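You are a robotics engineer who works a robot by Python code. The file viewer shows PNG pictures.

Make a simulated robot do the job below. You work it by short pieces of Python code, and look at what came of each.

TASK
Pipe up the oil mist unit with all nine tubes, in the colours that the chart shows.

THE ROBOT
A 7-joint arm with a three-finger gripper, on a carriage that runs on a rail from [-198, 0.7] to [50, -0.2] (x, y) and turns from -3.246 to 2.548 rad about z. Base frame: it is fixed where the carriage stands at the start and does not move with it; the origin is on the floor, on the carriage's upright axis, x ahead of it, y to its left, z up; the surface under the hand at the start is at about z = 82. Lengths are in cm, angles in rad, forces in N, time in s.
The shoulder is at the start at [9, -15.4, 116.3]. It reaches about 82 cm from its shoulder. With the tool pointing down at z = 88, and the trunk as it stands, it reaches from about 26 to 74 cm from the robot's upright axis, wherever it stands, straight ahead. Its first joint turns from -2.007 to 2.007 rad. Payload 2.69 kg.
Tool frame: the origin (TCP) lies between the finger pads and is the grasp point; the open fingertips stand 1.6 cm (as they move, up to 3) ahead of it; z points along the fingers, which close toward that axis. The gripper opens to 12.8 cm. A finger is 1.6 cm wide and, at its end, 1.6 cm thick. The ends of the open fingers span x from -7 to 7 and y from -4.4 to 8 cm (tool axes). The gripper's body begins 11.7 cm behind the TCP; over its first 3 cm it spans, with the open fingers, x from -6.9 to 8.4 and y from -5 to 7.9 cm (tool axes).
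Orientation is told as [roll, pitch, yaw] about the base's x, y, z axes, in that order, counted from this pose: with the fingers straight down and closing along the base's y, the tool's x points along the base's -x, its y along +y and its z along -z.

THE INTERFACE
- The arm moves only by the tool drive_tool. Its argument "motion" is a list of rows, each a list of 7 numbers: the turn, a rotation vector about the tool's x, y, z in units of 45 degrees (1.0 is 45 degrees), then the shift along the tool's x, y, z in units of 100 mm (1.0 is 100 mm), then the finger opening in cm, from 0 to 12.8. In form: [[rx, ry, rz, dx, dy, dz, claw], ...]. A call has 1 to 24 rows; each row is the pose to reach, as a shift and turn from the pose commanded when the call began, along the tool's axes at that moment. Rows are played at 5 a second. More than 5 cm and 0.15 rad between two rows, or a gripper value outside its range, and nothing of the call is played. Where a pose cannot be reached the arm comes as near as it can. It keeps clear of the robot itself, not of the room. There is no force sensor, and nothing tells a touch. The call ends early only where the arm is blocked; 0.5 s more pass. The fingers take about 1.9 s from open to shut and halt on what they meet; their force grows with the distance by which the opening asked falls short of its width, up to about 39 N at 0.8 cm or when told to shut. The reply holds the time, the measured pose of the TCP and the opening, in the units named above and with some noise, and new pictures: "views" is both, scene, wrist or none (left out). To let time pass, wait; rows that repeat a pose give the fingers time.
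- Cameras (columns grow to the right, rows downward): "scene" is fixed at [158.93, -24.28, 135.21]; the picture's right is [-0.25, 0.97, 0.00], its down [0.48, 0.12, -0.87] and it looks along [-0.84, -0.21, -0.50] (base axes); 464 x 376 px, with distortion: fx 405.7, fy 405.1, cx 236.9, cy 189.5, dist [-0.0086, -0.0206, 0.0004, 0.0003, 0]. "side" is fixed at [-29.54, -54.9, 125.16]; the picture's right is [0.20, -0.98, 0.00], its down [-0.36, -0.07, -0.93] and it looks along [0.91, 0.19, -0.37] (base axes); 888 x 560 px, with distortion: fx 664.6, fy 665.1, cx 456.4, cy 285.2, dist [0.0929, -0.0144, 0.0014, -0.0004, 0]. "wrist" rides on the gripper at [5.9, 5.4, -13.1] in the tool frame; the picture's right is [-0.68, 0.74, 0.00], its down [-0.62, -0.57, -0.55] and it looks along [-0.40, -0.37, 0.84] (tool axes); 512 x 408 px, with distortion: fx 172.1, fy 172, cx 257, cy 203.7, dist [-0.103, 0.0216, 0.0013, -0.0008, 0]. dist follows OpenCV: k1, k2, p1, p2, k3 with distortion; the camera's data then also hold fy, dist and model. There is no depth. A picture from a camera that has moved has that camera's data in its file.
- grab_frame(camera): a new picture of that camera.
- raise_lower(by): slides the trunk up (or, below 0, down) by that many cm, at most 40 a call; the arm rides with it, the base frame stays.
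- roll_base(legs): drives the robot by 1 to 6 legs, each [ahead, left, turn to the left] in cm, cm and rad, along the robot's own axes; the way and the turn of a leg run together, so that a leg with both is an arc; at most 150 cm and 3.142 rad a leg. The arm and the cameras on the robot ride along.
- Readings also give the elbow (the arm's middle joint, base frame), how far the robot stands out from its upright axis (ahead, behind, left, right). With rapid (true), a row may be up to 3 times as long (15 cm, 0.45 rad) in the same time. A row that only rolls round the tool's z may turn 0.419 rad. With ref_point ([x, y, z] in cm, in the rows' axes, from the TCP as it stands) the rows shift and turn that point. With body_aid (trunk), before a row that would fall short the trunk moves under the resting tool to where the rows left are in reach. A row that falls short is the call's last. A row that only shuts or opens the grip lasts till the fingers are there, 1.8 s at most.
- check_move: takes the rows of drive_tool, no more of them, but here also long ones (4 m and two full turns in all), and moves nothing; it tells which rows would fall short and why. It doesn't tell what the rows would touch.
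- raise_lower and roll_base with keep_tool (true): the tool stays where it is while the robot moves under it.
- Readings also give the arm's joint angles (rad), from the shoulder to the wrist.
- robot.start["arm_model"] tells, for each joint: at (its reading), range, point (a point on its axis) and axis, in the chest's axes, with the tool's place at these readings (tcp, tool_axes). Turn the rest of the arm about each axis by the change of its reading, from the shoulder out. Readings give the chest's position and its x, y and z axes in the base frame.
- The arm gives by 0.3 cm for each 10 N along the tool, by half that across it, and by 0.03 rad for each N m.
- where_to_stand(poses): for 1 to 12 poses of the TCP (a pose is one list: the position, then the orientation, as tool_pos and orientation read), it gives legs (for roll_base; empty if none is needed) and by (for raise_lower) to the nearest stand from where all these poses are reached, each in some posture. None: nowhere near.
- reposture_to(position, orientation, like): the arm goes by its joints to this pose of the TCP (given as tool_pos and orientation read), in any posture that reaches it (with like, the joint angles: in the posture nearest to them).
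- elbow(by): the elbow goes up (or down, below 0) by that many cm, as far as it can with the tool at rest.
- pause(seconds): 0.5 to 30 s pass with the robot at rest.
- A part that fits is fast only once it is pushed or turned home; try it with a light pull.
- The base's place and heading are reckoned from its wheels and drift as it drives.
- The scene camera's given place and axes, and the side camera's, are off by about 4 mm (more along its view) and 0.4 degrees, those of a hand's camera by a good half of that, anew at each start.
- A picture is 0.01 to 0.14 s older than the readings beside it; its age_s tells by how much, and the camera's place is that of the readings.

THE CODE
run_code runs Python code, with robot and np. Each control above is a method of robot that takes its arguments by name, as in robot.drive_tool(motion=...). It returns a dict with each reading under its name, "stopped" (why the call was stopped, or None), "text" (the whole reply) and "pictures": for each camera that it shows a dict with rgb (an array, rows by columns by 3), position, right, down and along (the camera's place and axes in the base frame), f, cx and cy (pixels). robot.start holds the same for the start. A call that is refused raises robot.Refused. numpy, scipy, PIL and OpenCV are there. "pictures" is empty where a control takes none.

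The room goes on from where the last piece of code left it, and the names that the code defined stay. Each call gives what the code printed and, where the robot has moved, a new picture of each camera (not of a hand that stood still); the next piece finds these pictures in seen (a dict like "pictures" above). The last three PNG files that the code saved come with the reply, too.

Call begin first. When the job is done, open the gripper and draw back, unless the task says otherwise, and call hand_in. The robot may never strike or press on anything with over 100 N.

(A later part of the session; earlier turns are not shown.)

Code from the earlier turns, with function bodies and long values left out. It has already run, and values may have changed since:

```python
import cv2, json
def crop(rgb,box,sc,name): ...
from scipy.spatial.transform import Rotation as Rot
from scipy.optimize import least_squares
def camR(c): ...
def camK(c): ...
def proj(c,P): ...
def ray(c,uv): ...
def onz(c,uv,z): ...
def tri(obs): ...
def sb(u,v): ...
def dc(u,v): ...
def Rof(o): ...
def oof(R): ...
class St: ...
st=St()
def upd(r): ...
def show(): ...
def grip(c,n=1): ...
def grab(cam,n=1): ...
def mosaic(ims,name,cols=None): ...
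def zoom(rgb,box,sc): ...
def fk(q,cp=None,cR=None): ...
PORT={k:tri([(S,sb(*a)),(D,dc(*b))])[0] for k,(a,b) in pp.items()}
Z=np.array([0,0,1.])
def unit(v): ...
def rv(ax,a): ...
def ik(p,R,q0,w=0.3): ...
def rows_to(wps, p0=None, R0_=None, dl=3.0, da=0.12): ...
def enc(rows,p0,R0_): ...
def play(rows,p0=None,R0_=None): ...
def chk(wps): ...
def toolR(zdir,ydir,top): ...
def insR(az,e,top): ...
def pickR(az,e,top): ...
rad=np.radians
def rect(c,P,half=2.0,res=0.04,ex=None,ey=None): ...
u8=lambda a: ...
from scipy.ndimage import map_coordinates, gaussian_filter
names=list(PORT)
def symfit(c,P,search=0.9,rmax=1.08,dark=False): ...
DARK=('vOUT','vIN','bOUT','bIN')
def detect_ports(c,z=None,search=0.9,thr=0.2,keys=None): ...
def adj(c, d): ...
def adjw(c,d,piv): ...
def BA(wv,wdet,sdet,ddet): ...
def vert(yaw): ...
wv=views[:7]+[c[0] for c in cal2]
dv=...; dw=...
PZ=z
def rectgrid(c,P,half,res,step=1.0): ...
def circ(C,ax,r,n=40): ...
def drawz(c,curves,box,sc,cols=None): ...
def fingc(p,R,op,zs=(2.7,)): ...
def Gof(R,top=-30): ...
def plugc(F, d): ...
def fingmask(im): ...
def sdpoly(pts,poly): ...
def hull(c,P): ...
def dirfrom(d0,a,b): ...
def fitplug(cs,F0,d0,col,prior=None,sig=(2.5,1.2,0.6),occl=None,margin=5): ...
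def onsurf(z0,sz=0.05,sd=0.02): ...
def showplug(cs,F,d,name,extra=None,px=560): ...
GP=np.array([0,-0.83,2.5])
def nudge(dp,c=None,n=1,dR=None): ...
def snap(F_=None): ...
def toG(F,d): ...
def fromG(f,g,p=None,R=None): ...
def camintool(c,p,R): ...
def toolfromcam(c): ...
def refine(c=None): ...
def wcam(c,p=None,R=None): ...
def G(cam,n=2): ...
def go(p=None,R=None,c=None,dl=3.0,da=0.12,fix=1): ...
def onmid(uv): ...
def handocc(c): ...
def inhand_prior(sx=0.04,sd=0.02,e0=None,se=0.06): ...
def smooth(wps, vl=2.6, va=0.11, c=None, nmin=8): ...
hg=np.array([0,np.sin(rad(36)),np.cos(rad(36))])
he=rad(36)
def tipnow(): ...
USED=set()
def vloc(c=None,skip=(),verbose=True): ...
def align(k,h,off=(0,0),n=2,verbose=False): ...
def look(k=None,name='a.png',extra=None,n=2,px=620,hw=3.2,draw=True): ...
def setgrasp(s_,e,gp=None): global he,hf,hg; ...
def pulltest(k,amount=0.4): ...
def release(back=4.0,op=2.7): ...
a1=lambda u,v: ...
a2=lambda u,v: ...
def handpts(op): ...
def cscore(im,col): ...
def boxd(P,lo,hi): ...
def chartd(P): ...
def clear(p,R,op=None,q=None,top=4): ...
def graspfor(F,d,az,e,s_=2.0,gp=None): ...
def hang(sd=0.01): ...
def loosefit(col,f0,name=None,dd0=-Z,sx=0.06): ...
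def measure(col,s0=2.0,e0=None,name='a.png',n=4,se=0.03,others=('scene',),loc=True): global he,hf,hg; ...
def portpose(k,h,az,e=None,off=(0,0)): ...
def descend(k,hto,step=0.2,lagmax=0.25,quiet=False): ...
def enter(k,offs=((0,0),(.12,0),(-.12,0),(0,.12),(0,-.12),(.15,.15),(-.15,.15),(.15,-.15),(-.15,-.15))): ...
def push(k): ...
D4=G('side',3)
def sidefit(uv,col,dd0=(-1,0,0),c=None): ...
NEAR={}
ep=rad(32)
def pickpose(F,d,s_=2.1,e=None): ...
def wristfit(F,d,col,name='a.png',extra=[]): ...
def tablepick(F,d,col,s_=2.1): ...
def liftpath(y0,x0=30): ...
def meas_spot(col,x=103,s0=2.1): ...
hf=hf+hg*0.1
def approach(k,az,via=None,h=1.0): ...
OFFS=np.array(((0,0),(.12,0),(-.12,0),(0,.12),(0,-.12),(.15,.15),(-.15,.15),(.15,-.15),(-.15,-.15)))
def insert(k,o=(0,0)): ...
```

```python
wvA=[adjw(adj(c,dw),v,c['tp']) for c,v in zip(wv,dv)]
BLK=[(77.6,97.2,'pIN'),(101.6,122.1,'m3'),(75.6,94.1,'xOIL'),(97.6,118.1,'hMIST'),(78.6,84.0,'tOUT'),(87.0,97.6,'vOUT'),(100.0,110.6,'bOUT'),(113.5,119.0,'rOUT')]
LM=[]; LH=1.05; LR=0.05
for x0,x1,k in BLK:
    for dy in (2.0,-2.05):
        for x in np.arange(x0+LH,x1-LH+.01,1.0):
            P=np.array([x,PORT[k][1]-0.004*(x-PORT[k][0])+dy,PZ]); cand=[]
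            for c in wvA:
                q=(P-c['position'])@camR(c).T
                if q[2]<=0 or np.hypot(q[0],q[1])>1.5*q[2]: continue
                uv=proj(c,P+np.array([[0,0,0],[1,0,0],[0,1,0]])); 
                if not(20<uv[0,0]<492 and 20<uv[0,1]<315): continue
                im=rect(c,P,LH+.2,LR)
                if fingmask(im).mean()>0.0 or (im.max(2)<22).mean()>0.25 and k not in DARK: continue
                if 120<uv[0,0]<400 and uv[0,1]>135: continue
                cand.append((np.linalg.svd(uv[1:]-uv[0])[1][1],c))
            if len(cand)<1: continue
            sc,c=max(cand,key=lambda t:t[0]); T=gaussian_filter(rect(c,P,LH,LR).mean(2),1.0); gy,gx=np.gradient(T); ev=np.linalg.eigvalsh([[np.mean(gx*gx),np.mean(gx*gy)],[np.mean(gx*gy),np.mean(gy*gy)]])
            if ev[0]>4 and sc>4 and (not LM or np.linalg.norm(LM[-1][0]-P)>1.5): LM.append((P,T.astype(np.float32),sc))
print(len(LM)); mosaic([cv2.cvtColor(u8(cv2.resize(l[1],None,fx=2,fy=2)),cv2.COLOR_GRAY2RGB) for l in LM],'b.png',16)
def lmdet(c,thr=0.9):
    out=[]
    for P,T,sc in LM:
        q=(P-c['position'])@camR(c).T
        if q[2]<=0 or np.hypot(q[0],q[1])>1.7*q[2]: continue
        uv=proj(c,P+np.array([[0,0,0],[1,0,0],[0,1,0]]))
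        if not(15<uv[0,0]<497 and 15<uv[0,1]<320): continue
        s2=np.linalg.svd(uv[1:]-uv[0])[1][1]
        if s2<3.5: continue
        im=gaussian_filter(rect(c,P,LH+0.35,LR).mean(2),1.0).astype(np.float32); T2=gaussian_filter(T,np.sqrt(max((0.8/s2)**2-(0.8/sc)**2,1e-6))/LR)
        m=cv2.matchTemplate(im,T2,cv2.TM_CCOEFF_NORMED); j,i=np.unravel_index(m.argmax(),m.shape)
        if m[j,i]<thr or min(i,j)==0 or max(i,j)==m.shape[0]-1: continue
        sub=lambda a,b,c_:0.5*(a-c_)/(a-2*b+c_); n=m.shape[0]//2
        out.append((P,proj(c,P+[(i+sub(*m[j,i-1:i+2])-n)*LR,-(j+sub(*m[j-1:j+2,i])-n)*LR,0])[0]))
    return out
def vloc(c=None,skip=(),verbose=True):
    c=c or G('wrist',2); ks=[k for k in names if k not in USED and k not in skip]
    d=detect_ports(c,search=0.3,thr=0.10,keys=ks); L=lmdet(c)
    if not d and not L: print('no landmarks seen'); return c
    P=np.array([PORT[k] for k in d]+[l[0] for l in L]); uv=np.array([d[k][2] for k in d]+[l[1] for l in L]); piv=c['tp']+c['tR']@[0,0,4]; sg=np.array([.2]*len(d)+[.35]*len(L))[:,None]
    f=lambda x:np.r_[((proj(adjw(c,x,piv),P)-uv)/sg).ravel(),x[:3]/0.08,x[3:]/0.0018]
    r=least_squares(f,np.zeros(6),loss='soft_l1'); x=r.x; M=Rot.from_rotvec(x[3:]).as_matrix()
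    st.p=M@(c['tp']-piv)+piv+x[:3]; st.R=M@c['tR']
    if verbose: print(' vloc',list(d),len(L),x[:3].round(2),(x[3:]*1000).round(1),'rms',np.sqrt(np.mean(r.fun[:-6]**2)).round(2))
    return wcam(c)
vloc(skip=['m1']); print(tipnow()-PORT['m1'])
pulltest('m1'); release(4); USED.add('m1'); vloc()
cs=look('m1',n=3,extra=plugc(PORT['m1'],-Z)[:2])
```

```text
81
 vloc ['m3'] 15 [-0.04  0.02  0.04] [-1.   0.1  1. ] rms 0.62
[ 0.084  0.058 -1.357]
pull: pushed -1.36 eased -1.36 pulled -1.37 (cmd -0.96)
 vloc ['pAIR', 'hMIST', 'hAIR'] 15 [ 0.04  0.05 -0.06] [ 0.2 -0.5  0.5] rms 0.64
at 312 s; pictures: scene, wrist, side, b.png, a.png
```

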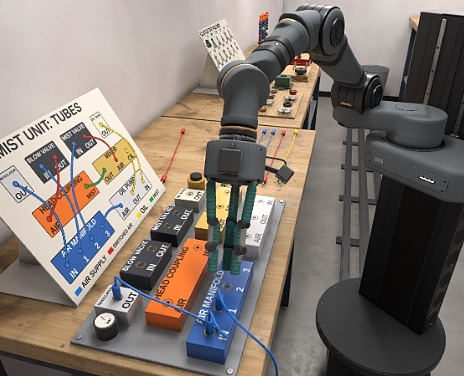

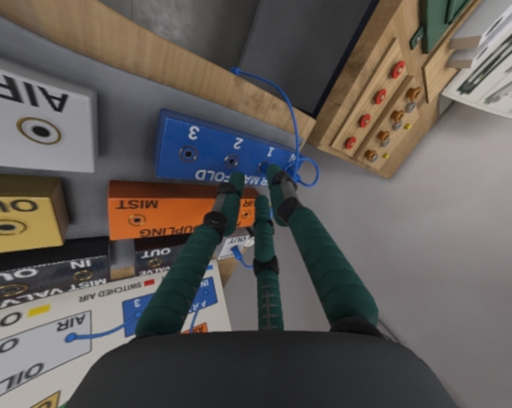

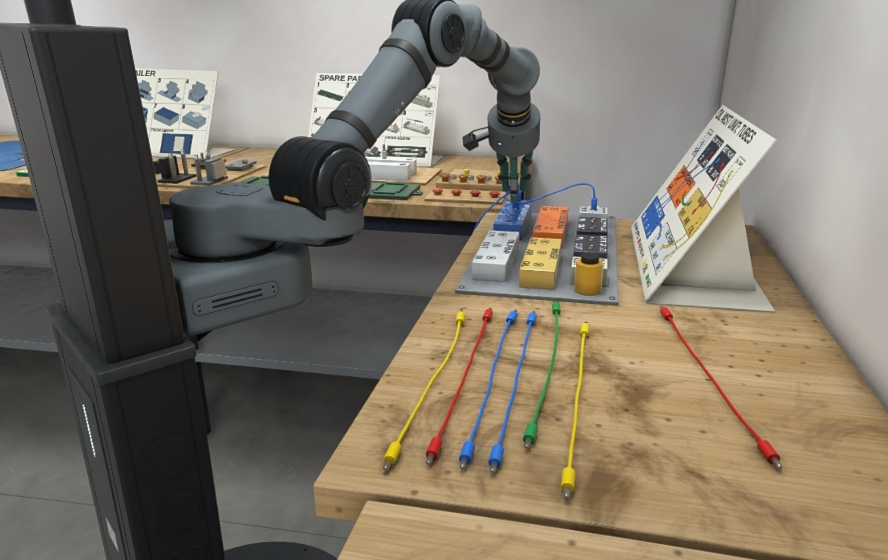

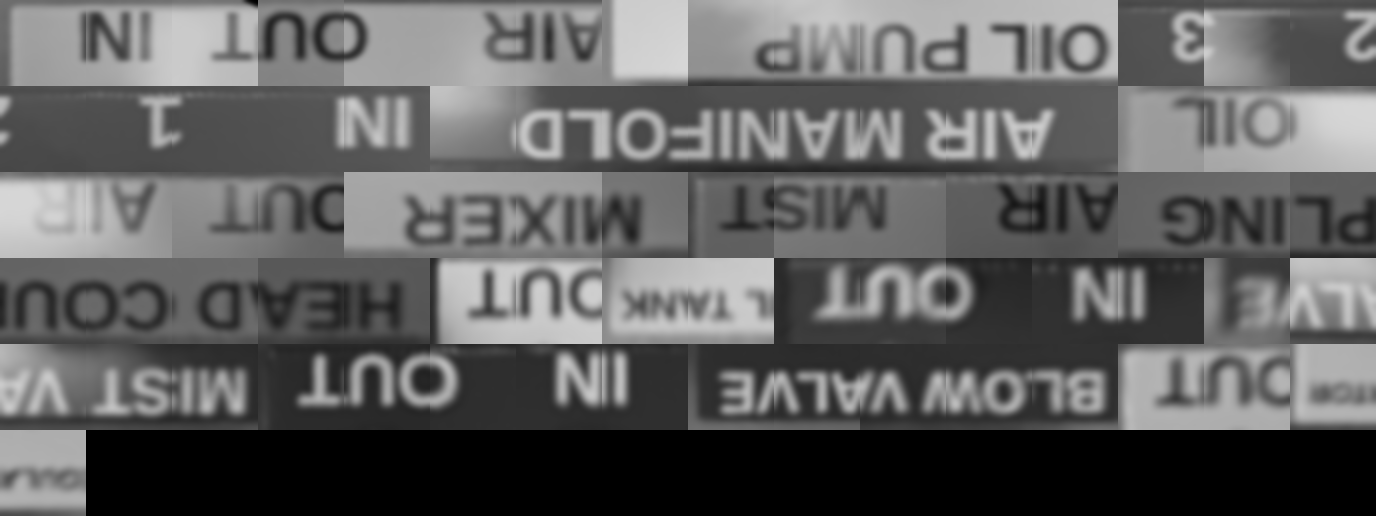

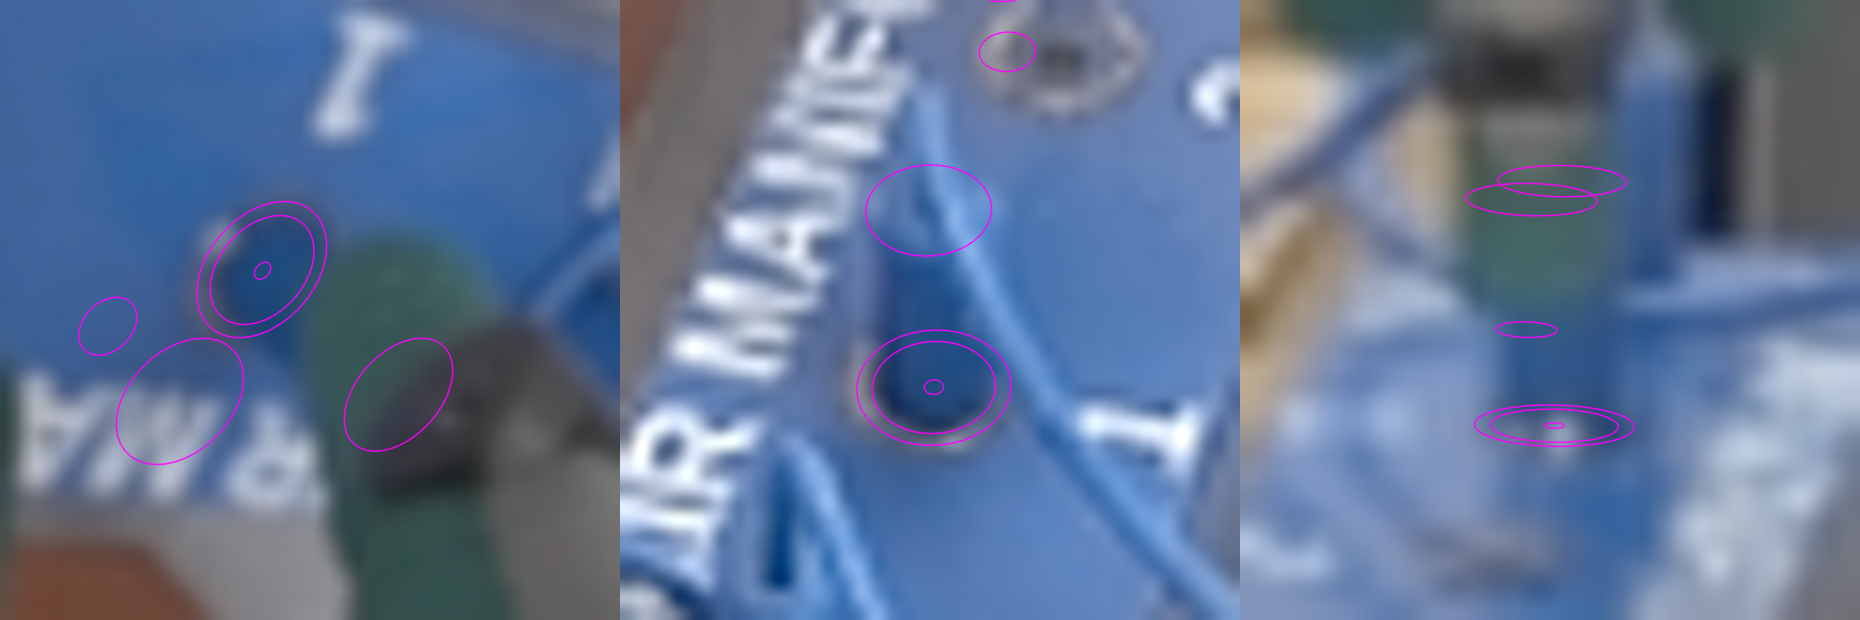

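```python
wtop=cs[0]
def repost(p,R,like):
    q,er=ik(np.array(p,float),R,np.array(like,float),w=1.0); 
    r=upd(robot.reposture_to(position=list(map(float,p)),orientation=list(oof(R)),like=list(q))); refine(); show()
def findblob(c,P,col,rad_px=40,rcm=0.35):
    uv=proj(c,[P])[0]; f=c['f']/np.linalg.norm(P-c['position']); sc=cscore(c['rgb'],col)
    dt=cv2.distanceTransform((cv2.resize(sc,None,fx=3,fy=3,interpolation=cv2.INTER_LINEAR)>0.5).astype(np.uint8),cv2.DIST_L2,5)/3
    Y,X=np.mgrid[:dt.shape[0],:dt.shape[1]]; X=(X+.5)/3-.5; Y=(Y+.5)/3-.5; dt[np.hypot(X-uv[0],Y-uv[1])>rad_px]=0
    m=dt>0.85*dt.max(); return np.array([X[m].mean(),Y[m].mean()]),dt.max()/f
smooth([([104,-34,99],st.R.copy()),([98,-18,106],insR(-0.7,rad(22),-30))])
repost([98,-18,106],insR(-0.7,rad(22),-30),[-0.6,0.1,0.2,1.8,-0.5,0.8,1.0])
Ph=np.array([116.5,-28,63.5]); azg=-1.1; eg=rad(31)
p,R=graspfor(Ph-Z*1.25,-Z,azg,eg); ug=np.array([np.cos(azg),np.sin(azg),0]); lf=np.cross(Z,ug)
pv1=p-ug*8-lf*3-Z*2
print(chk([([108,-16,85],R),(pv1,R),(p,R)]),clear(pv1,R),clear(p,R))
grip(3.4,1); smooth([([108,-16,85],R),(pv1,R)]); show()
wa=G('wrist',2); u1,r1=findblob(wa,Ph,'b'); u2,r2=findblob(wtop,Ph,'b',15); print(u1,r1,u2,r2,tri([(wa,u1),(wtop,u2)]))
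```

```text
t 319.0 p [ 97.693 -17.608 106.168] o [0.209, -0.336, -1.257] open 2.76 q [-0.503  0.073 -0.237  2.026 -0.515  1.178  0.737] elbow [66.72, -5.81, 133.68] base [50.02, -0.08, -0.665] chest [49.7, 0.15, 104.8]
every row is in reach [(9.3, 'bench', 'body'), (10.1, 'frame', 'fing'), (11.4, 'leg', 'fing'), (14.7, 'bench2', 'cam')] [(3.4, 'leg', 'fing'), (3.6, 'bench', 'body'), (4.1, 'frame', 'fing'), (8.2, 'bench2', 'cam')]
t 325.7 p [109.37  -20.352  63.956] o [0.292, -0.463, -1.694] open 3.42 q [-1.473  1.187  1.381  1.401 -1.854  0.408  2.827] elbow [92.13, -3.34, 108.71] base [50.03, -0.06, -0.665] chest [49.75, -0.19, 106.61]
[337.583 170.232] 0.8424158922622375 [236.427  70.458] 0.8522858721225177 (array([117.055, -27.843,  64.167]), [array([ 0.2, -0.1]), array([-0.1, -0. ])])
at 326 s; pictures: scene, wrist, side
```

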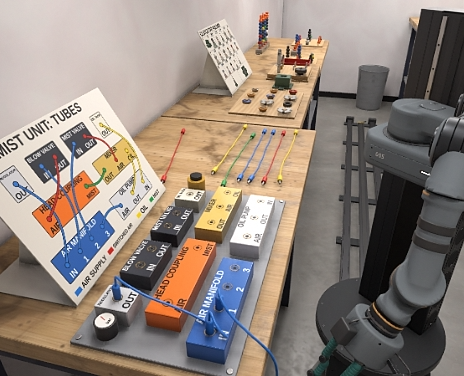

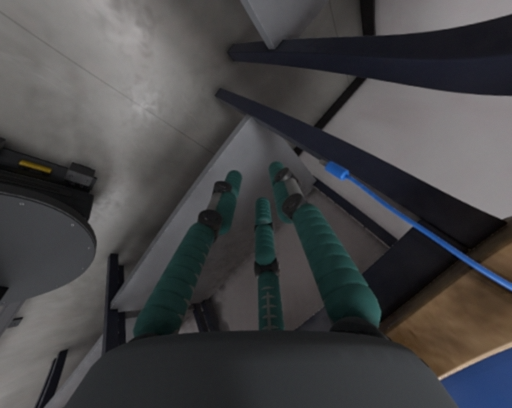

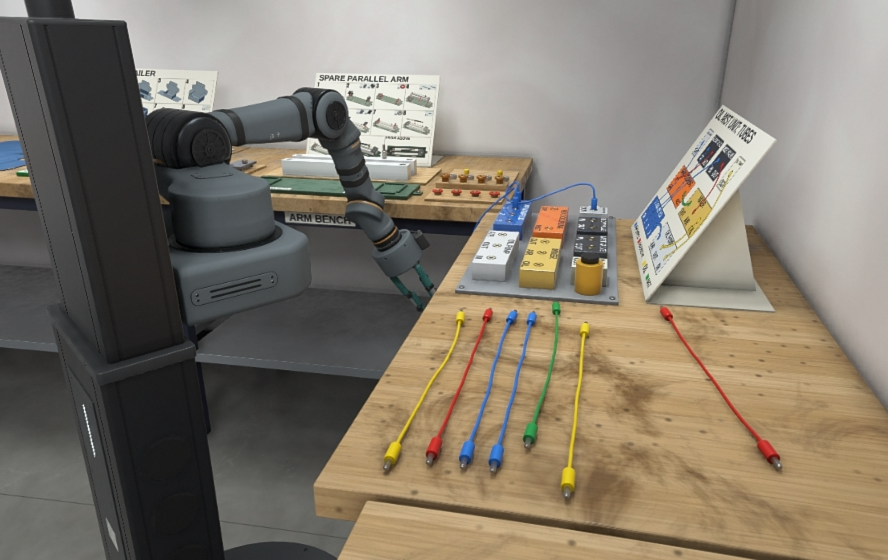

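```python
def hangfit(views,Pc,col):
    F,d,er=fitplug(views,Pc-Z*1.25,-Z,col,hang(0.004)); print('hang fit',F,round(er,2)); return F
def hanggrasp(F,col,azg,eg,s_=2.05):
    ug=np.array([np.cos(azg),np.sin(azg),0]); gp=np.array([0,-.83,2.42])
    p,R=graspfor(F,-Z,azg,eg,s_=s_,gp=gp); print(chk([(p-ug*3.5,R),(p,R)]),clear(p,R))
    if not smooth([(p-ug*3.5,R)]): return False
    if not smooth([(p,R)],vl=0.8): return False
    go(p,R)
    c=G('wrist',3); F1,d1,er=fitplug([c],F,-Z,col,lambda F1,d1:np.r_[(d1+Z)[:2]/0.005,(F1-F)/0.1],sig=(2,1.2,.6),occl=handocc); print('open',F1-F,round(er,2))
    if np.linalg.norm(F1-F)>0.9: showplug([c],F1,d1,'a.png'); return False
    nudge(F1-F,n=2); grip(2.6,1); grip(2.0,2); upd(robot.pause(seconds=1.5))
    for i in range(3):
        g0=Gof(st.R).T@-Z; ft=gp+g0*s_; f,g=loosefit(col,ft,'b.png'); er=(f-ft)*[0,1,1]
        if np.linalg.norm(er)<0.12: break
        if np.linalg.norm(er)>1.3: return False
        nudge(Gof(st.R)@er,n=2); upd(robot.pause(seconds=1.5))
    grip(1.4,2); grip(0,2); print('open',st.open); setgrasp(s_,eg,gp)
    return 1.5<st.open<1.9
F=hangfit([wa,wtop],np.array([117.055,-27.843,64.167]),'b')
ok=hanggrasp(F,'b',azg,eg); print(ok)
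if ok: measure('b',2.05,eg,others=(),loc=False)
```

```text
hang fit [117.031 -27.864  62.765] 0.11
every row is in reach [(3.1, 'leg', 'fing'), (3.6, 'frame', 'fing'), (3.7, 'bench', 'body'), (7.6, 'bench2', 'cam')]
open [-0.223 -0.057  0.017] 0.07
loose [0.032 0.358 4.516] [0.017 0.524 0.851] 0.1
loose [0.04  0.093 4.249] [0.021 0.526 0.85 ] 0.1
loose [0.019 0.295 4.079] [0.01  0.521 0.854] 0.12
open 1.68
True
f [0.049 0.382 3.916] e 31.8 lat 1.4 tip x 0.08 n -1.67 s 4.75 pinch s 2.30 z 1.96 3rd clear -0.07 err 0.17 open 1.68
at 342 s; pictures: scene, wrist, side, b.png, a.png
```

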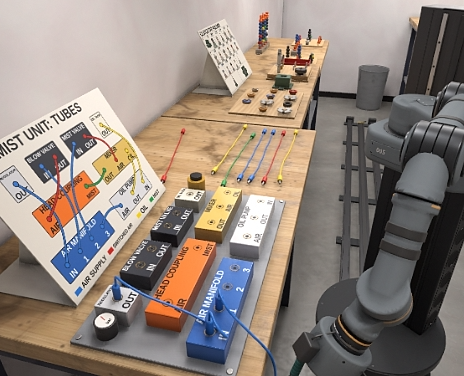

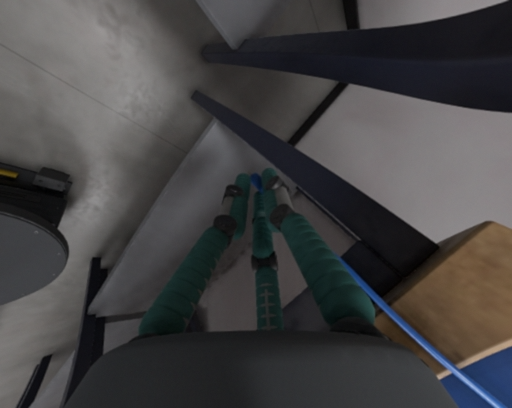

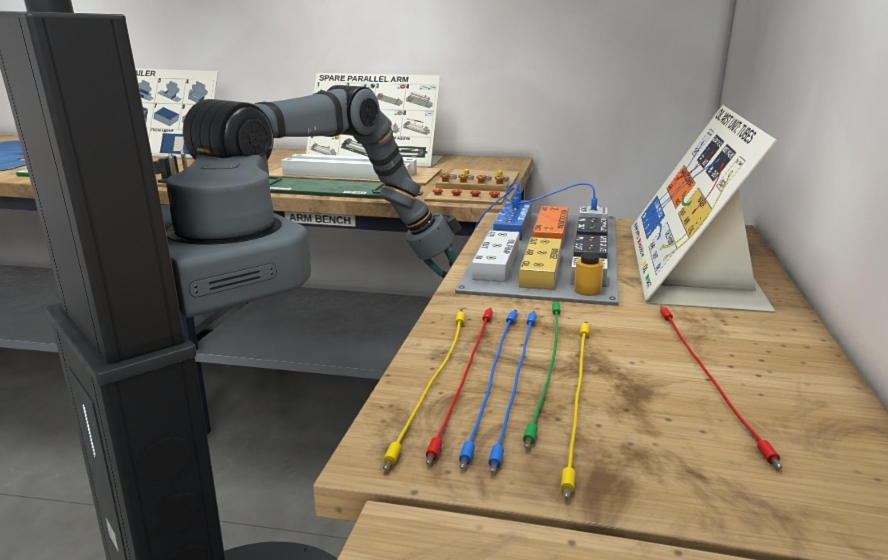

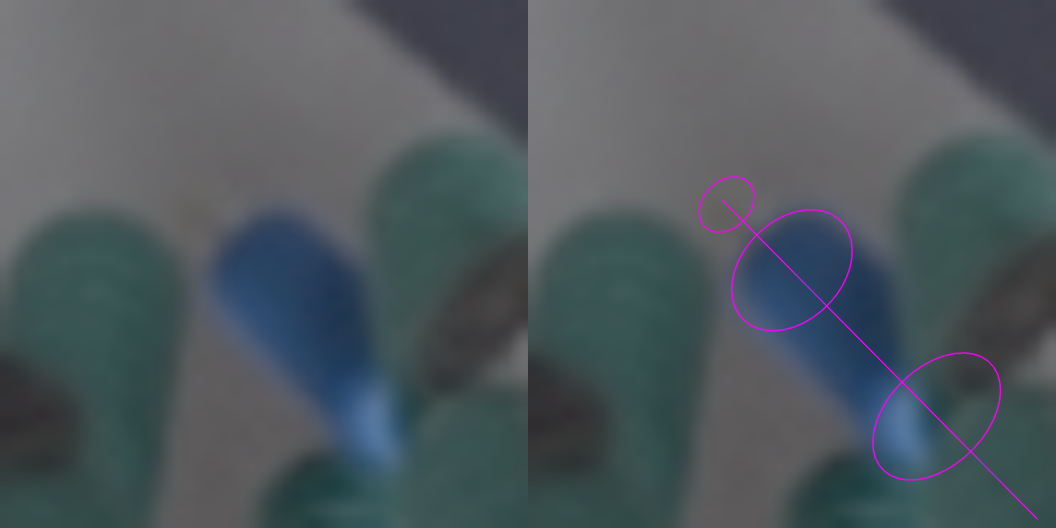

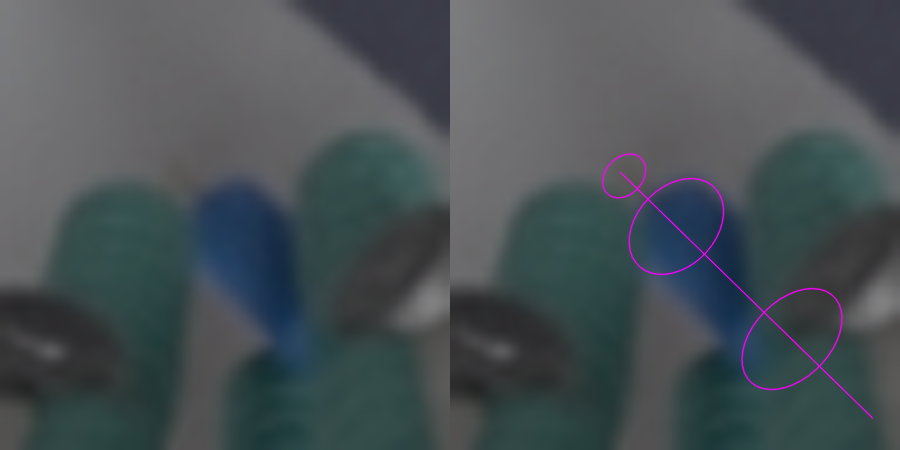

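```python
R=st.R.copy()
path=[([112,-21,80],R),([106,-21,94],insR(-0.8,he,-30))]
print(chk(path+[([103,-21,98],insR(-0.5,he,-30))])); smooth(path)
def meas_spot(col,x=103,s0=2.1,e0=None,y=-21,z=98,others=('scene','side')):
    path=[([x,y,z],insR(-0.5,he,-30))]; smooth(path); upd(robot.pause(seconds=1))
    measure(col,s0,e0 or ep,others=others,name='b.png')
meas_spot('b',e0=eg); show()
```

```text
every row is in reach
 vloc ['pIN', 'pOUT', 'xOIL', 'hMIST', 'vIN'] 0 [0.05 0.06 0.03] [-0.2 -0.2  1.3] rms 1.22
f [0.182 0.368 4.21 ] e 30.1 lat 3.1 tip x 0.25 n -1.87 s 5.00 pinch s 2.39 z 2.14 3rd clear 0.25 err 0.14 open 1.68
t 348.8 p [102.957 -20.982  98.026] o [0.3, -0.47, -1.098] open 1.68 q [-0.445  0.094 -0.023  2.419 -0.518  0.257  1.063] elbow [72.54, -8.08, 136.86] base [50.03, -0.06, -0.665] chest [49.61, -0.16, 107.79]
at 349 s; pictures: scene, wrist, side, b.png
```

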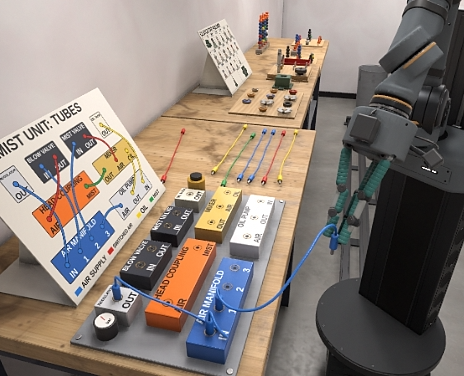

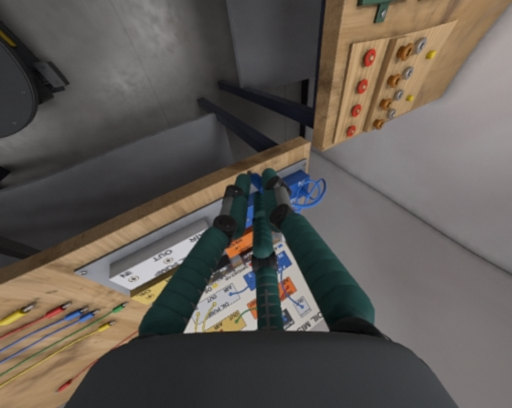

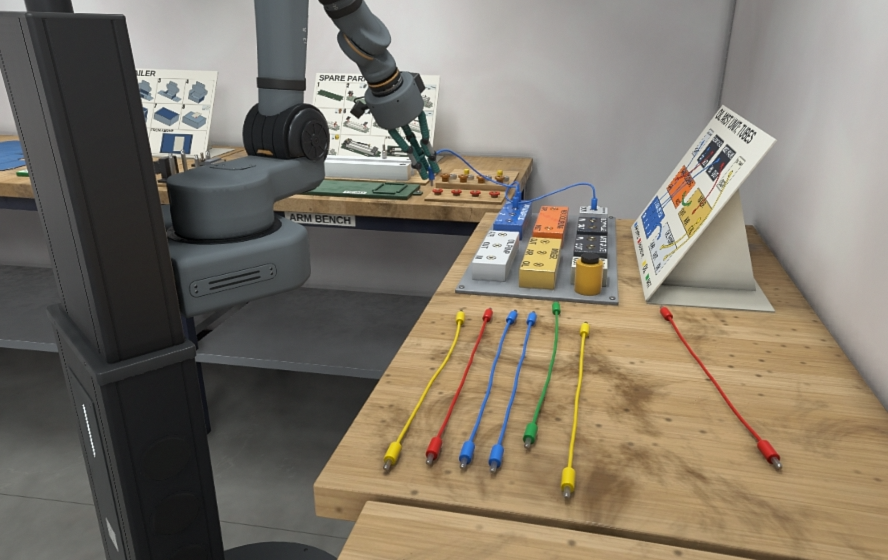

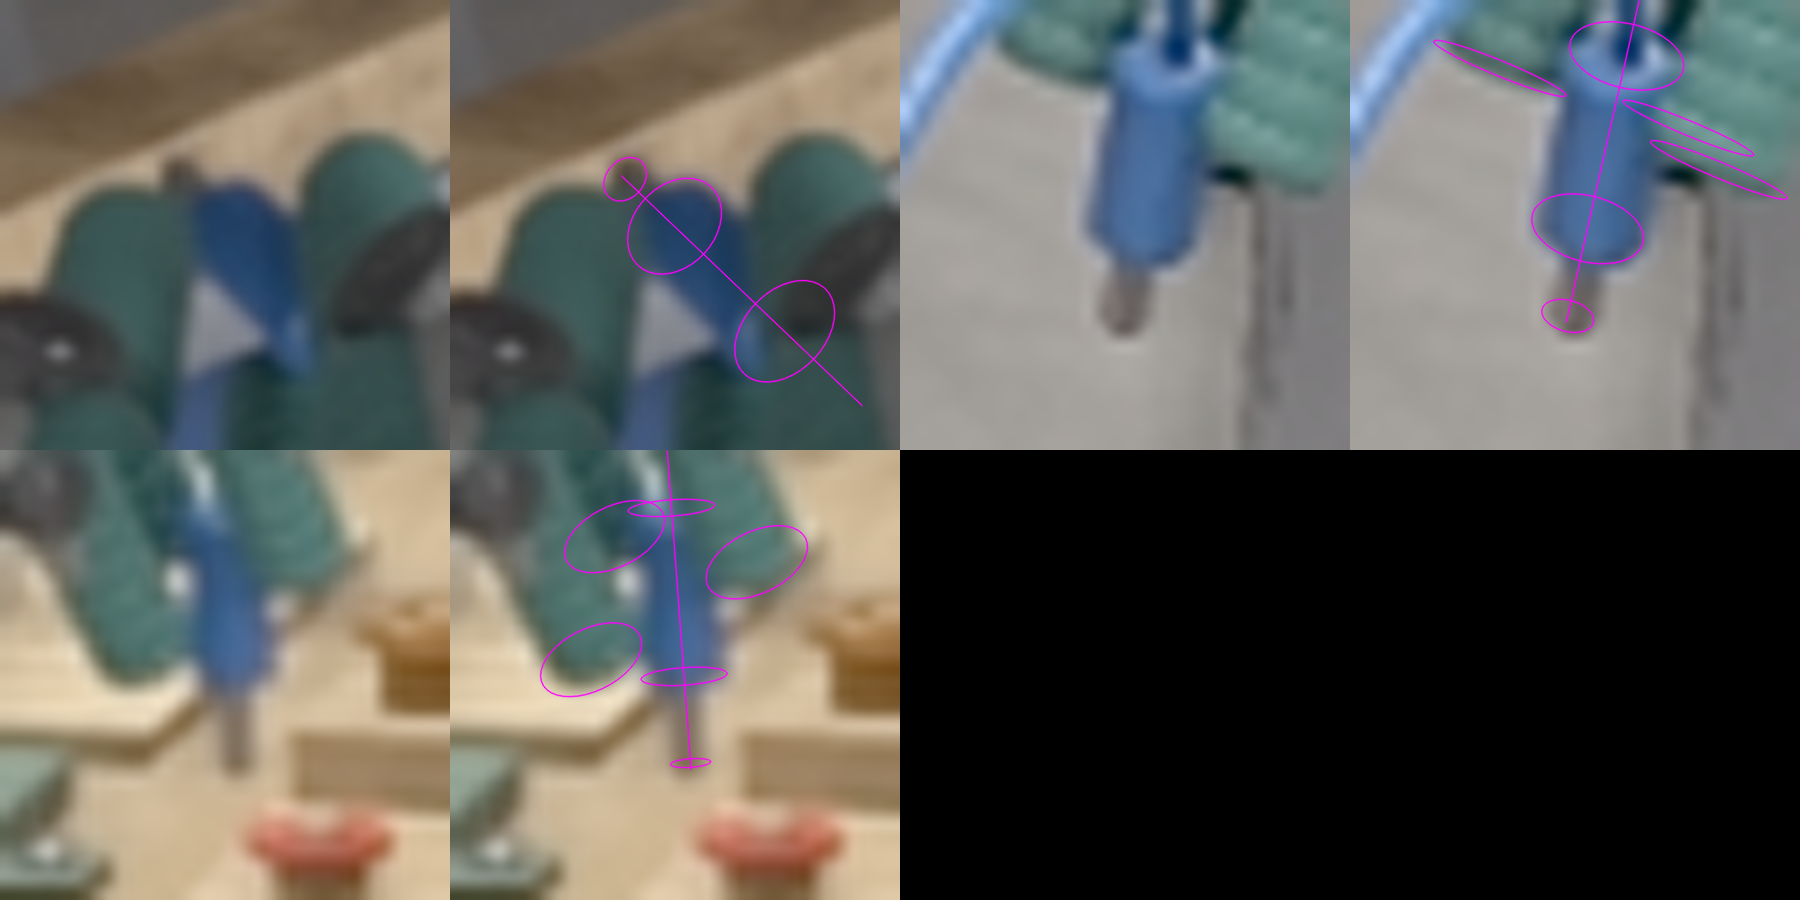

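```python
def approach(k,az,via=None,h=1.5,col=None,others=('scene','side'),off=(-1.5,0)):
    path=(via or [])+[portpose(k,4,az,off=off),portpose(k,h,az)]
    print(chk(path+[portpose(k,-2.6,az)]),clear(*portpose(k,-1.4,az)))
    ok=smooth(path,vl=2); show()
    if ok and col:
        measure(col,(hf[1]-GP[1])/hg[1],he,others=others,name='b.png'); go(*portpose(k,0.9,az),dl=0.5,fix=0)
    if ok: align(k,0.5); look(k,n=3)
approach('bIN',0.1,via=[([98,-31,102],insR(-0.3,he,-30)),([98,-44,101],insR(0,he,-30))],col='b')
```

```text
every row is in reach [(0.7, 'blocks', 'fing'), (4.9, 'bench', 'fing'), (7.3, 'rOUT', 'fing'), (9.0, 'frame', 'fing')]
t 356.2 p [106.198 -55.584  92.984] o [0.322, -0.437, -0.503] open 1.68 q [ 0.487 -0.251  1.072  0.705  0.136  1.344 -1.014] elbow [77.48, -39.21, 118.38] base [50.03, -0.06, -0.665] chest [49.62, -0.17, 107.79]
 vloc ['hMIST', 'hAIR', 'vIN'] 28 [-0.04  0.03  0.06] [-0.   0.3 -0.3] rms 0.43
f [0.061 0.422 4.284] e 28.9 lat 1.5 tip x 0.09 n -1.81 s 5.12 pinch s 2.59 z 2.02 3rd clear 0.38 err 0.21 open 1.68
aligned [-0.07 -0.06  0.51]
at 358 s; pictures: scene, wrist, side, b.png, a.png
```

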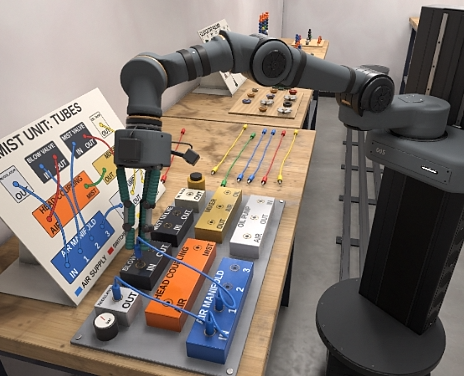

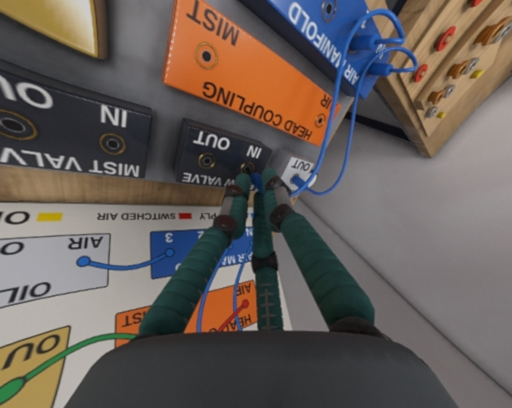

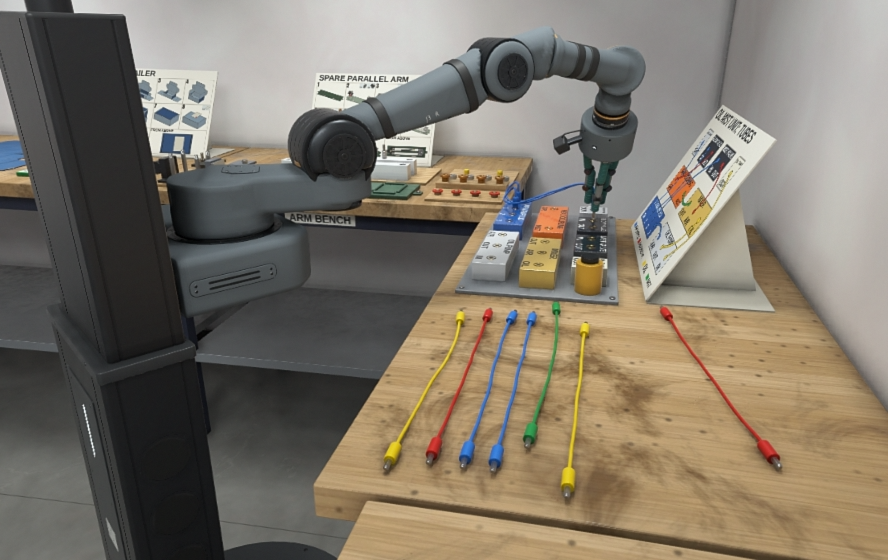

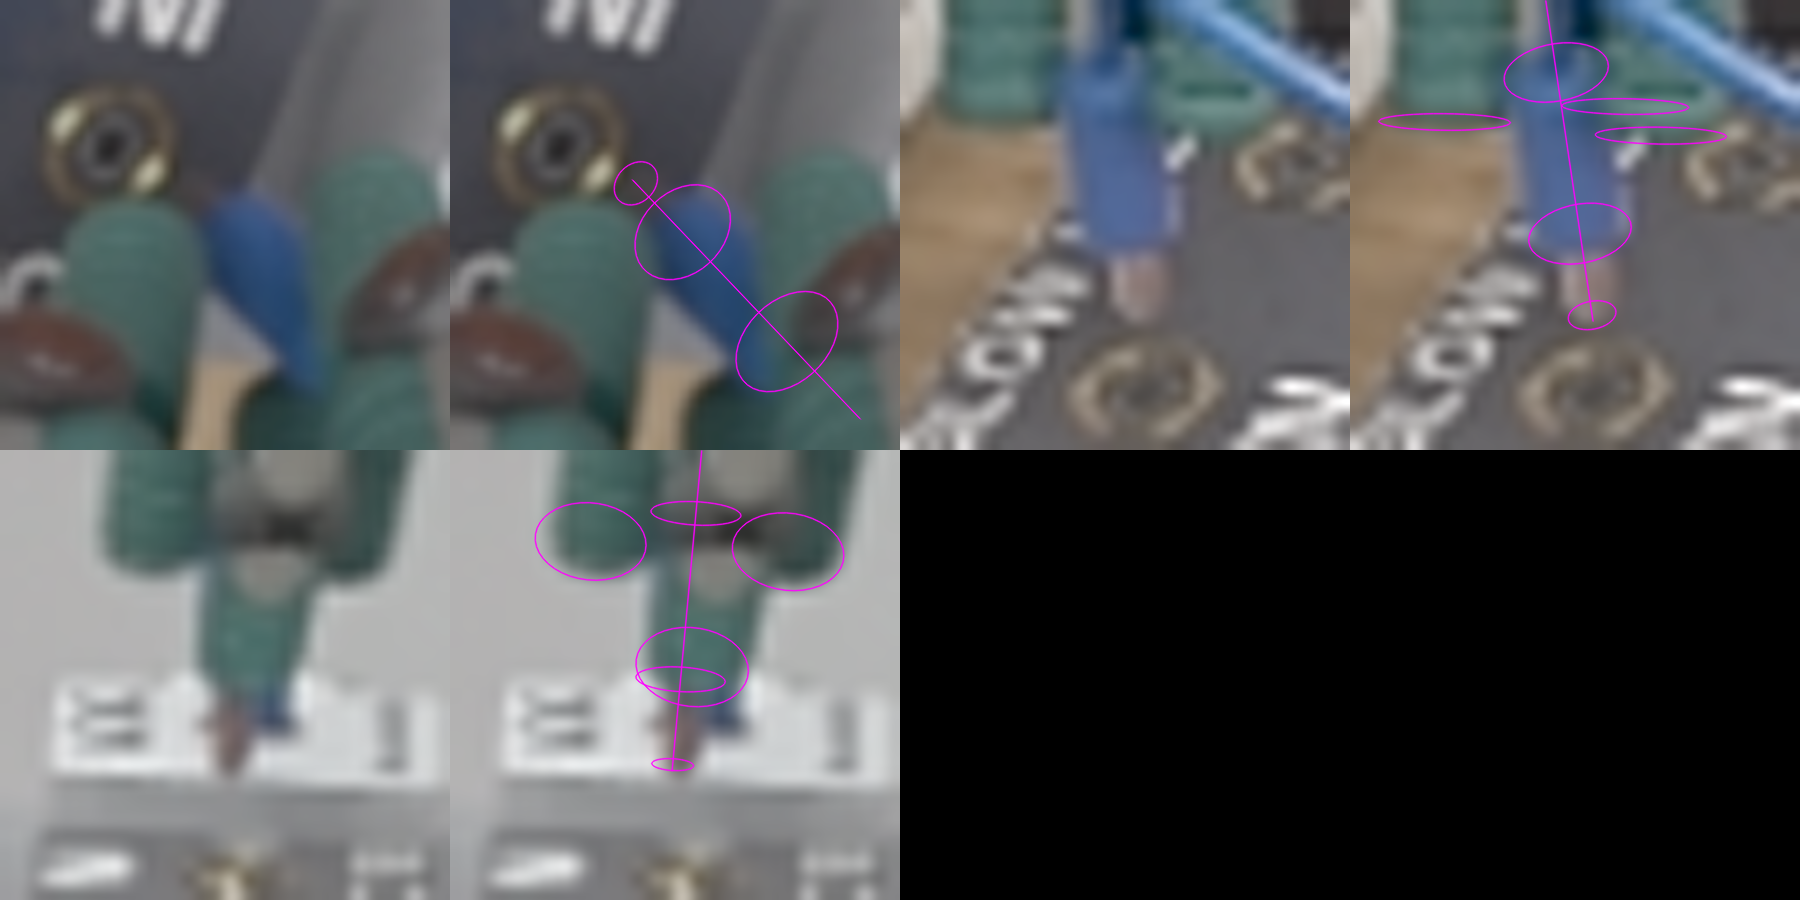

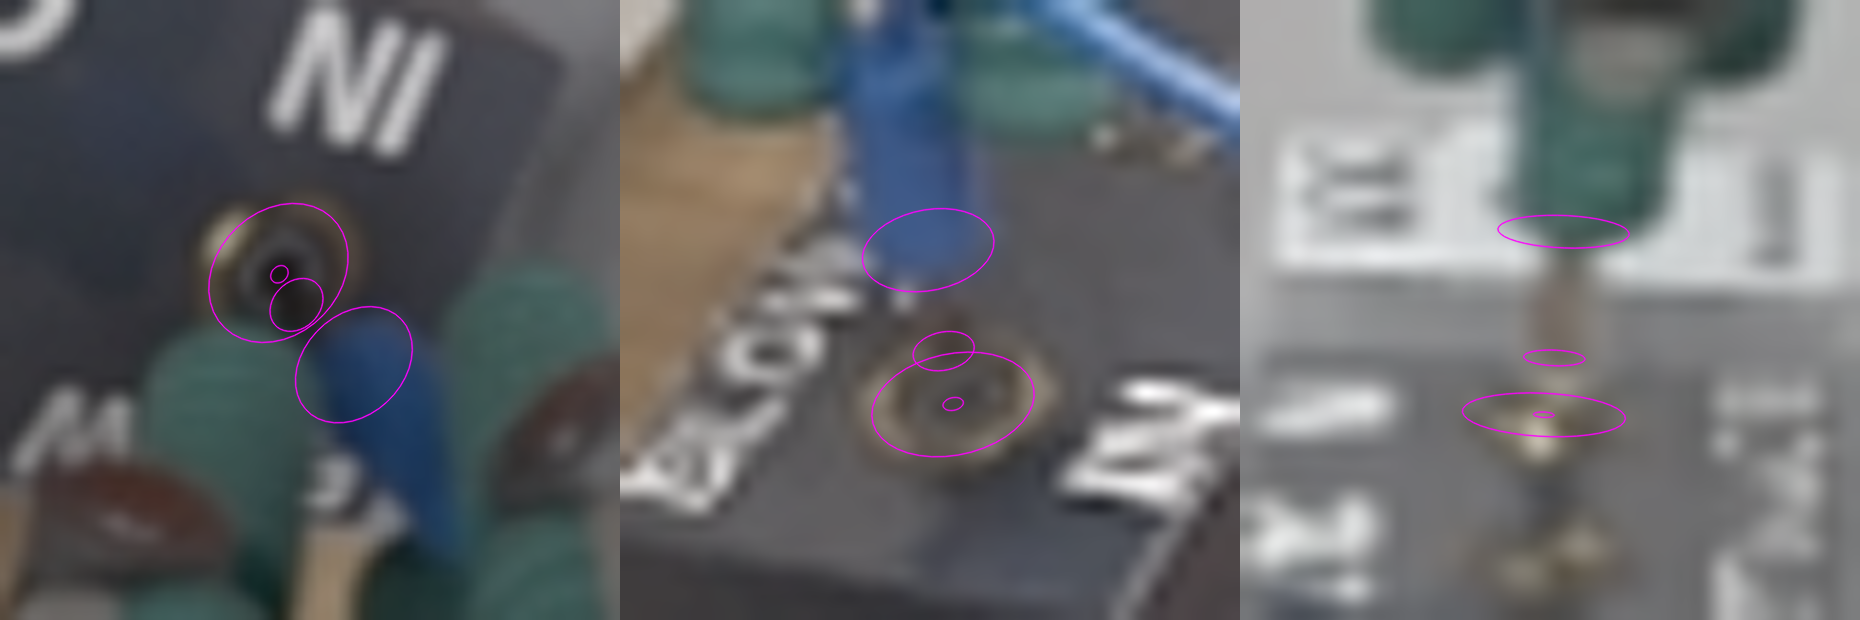

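```python
insert('bIN',(0.03,0.03))
```

```text
aligned [-0.02  0.02  0.33]
tip/lag 0.23/0.07 0.07/0.09 -0.19/0.00 -0.31/0.06 -0.40/0.15 -0.48/0.24 -0.50/0.25 xy [0.04 0.01] open 1.68
tip/lag -0.71/0.24 -0.81/0.34 -0.89/0.46 -0.93/0.62 -1.03/0.72 -1.11/0.84 -1.42/0.73 -1.48/0.87 -1.49/1.06 xy [ 0.02 -0.02] open 1.68
at 367 s; pictures: scene, wrist, side, a.png
```

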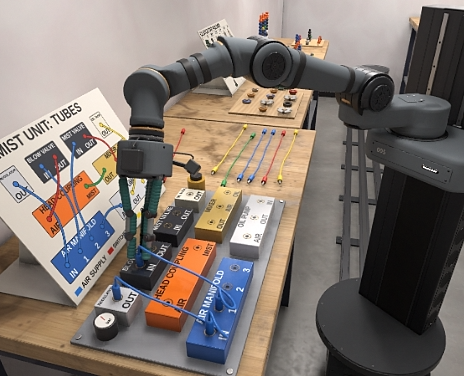

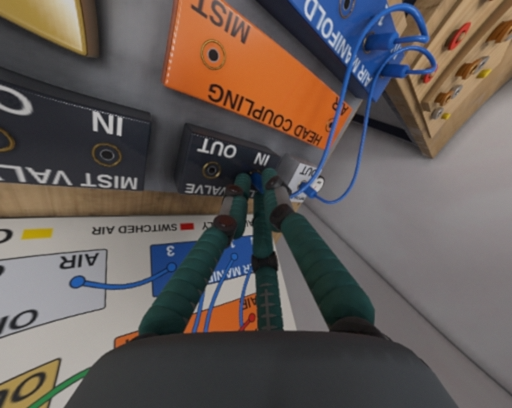

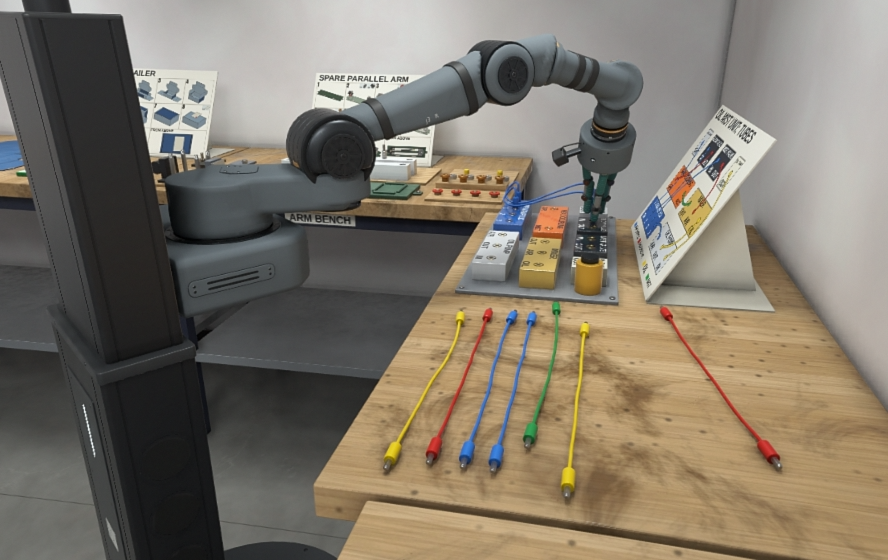

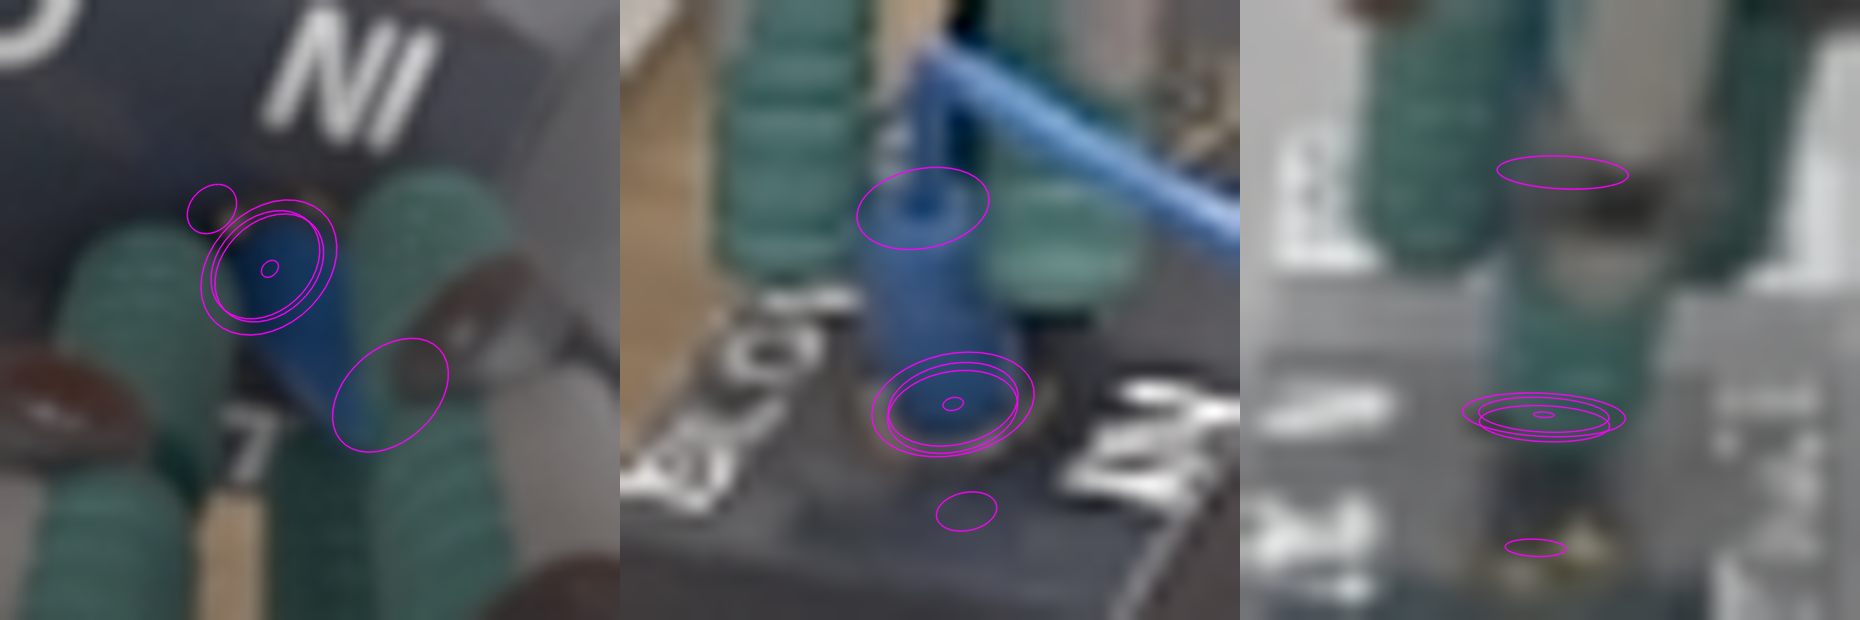

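```python
pulltest('bIN'); release(5); USED.add('bIN')
smooth([([98,-48,104],insR(-0.4,rad(25),-30))]); show()
def overview(name='c.png'):
    sc=G('scene',2); w=G('wrist',2); mosaic([zoom(sc['rgb'],(60,150,300,376),4),zoom(w['rgb'],(60,0,380,300),3)],name); return sc,w
sc,w=overview()
def prepick(nm,uvhint=None):
    global D4
    D4=G('side',3); F,d,_=NEAR[nm]; col=nm[0]
    if uvhint is None: F,d,er=fitplug([D4],F,d,col,onsurf(82.74,0.01,0.01))
    else: F,d,er=sidefit(uvhint,col,d)
    print('side',F,d,round(er,2)); pg,R=pickpose(F,d)
    path=[([66,-50,103],insR(-0.2,rad(12),-30)),([42,min(-46,F[1]),99],pickR(np.pi,rad(70),-30)),(pg-d*6+Z*3,R)]
    print(chk(path+[(pg,R)]),clear(pg,R)); grip(2.4,1); smooth(path); show()
    F2,d2=wristfit(F,d,col,extra=[D4]); return (F+F2)/2,unit((d+d2)*[1,1,0])
F,d=prepick('r3')
```

```text
pull: pushed -1.49 eased -1.49 pulled -1.50 (cmd -1.09)
t 374.4 p [ 98.137 -48.071 103.96 ] o [0.233, -0.377, -0.971] open 2.74 q [ 0.565 -0.497  0.372  1.517 -0.073  0.986 -0.168] elbow [69.91, -27.7, 133.08] base [50.03, -0.06, -0.665] chest [49.73, -0.21, 107.67]
side [ 27.245 -40.486  82.746] [-1.    -0.01   0.005] 0.06
every row is in reach [(-0.1, 'bench', 'fing'), (4.0, 'frame', 'fing'), (4.0, 'leg0', 'fing'), (6.5, 'bench0', 'fing')]
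t 384.0 p [ 36.905 -40.337  87.906] o [-0.676, 0.822, -0.812] open 2.45 q [ 1.253 -0.845  0.74   2.45  -1.435  1.161  0.26 ] elbow [59.43, -37.98, 126.11] base [50.03, -0.06, -0.665] chest [49.78, -0.08, 107.34]
wrist [ 27.471 -40.407  82.719] [-1.    -0.013 -0.001] 0.14
at 384 s; pictures: scene, wrist, side, c.png, a.png
```

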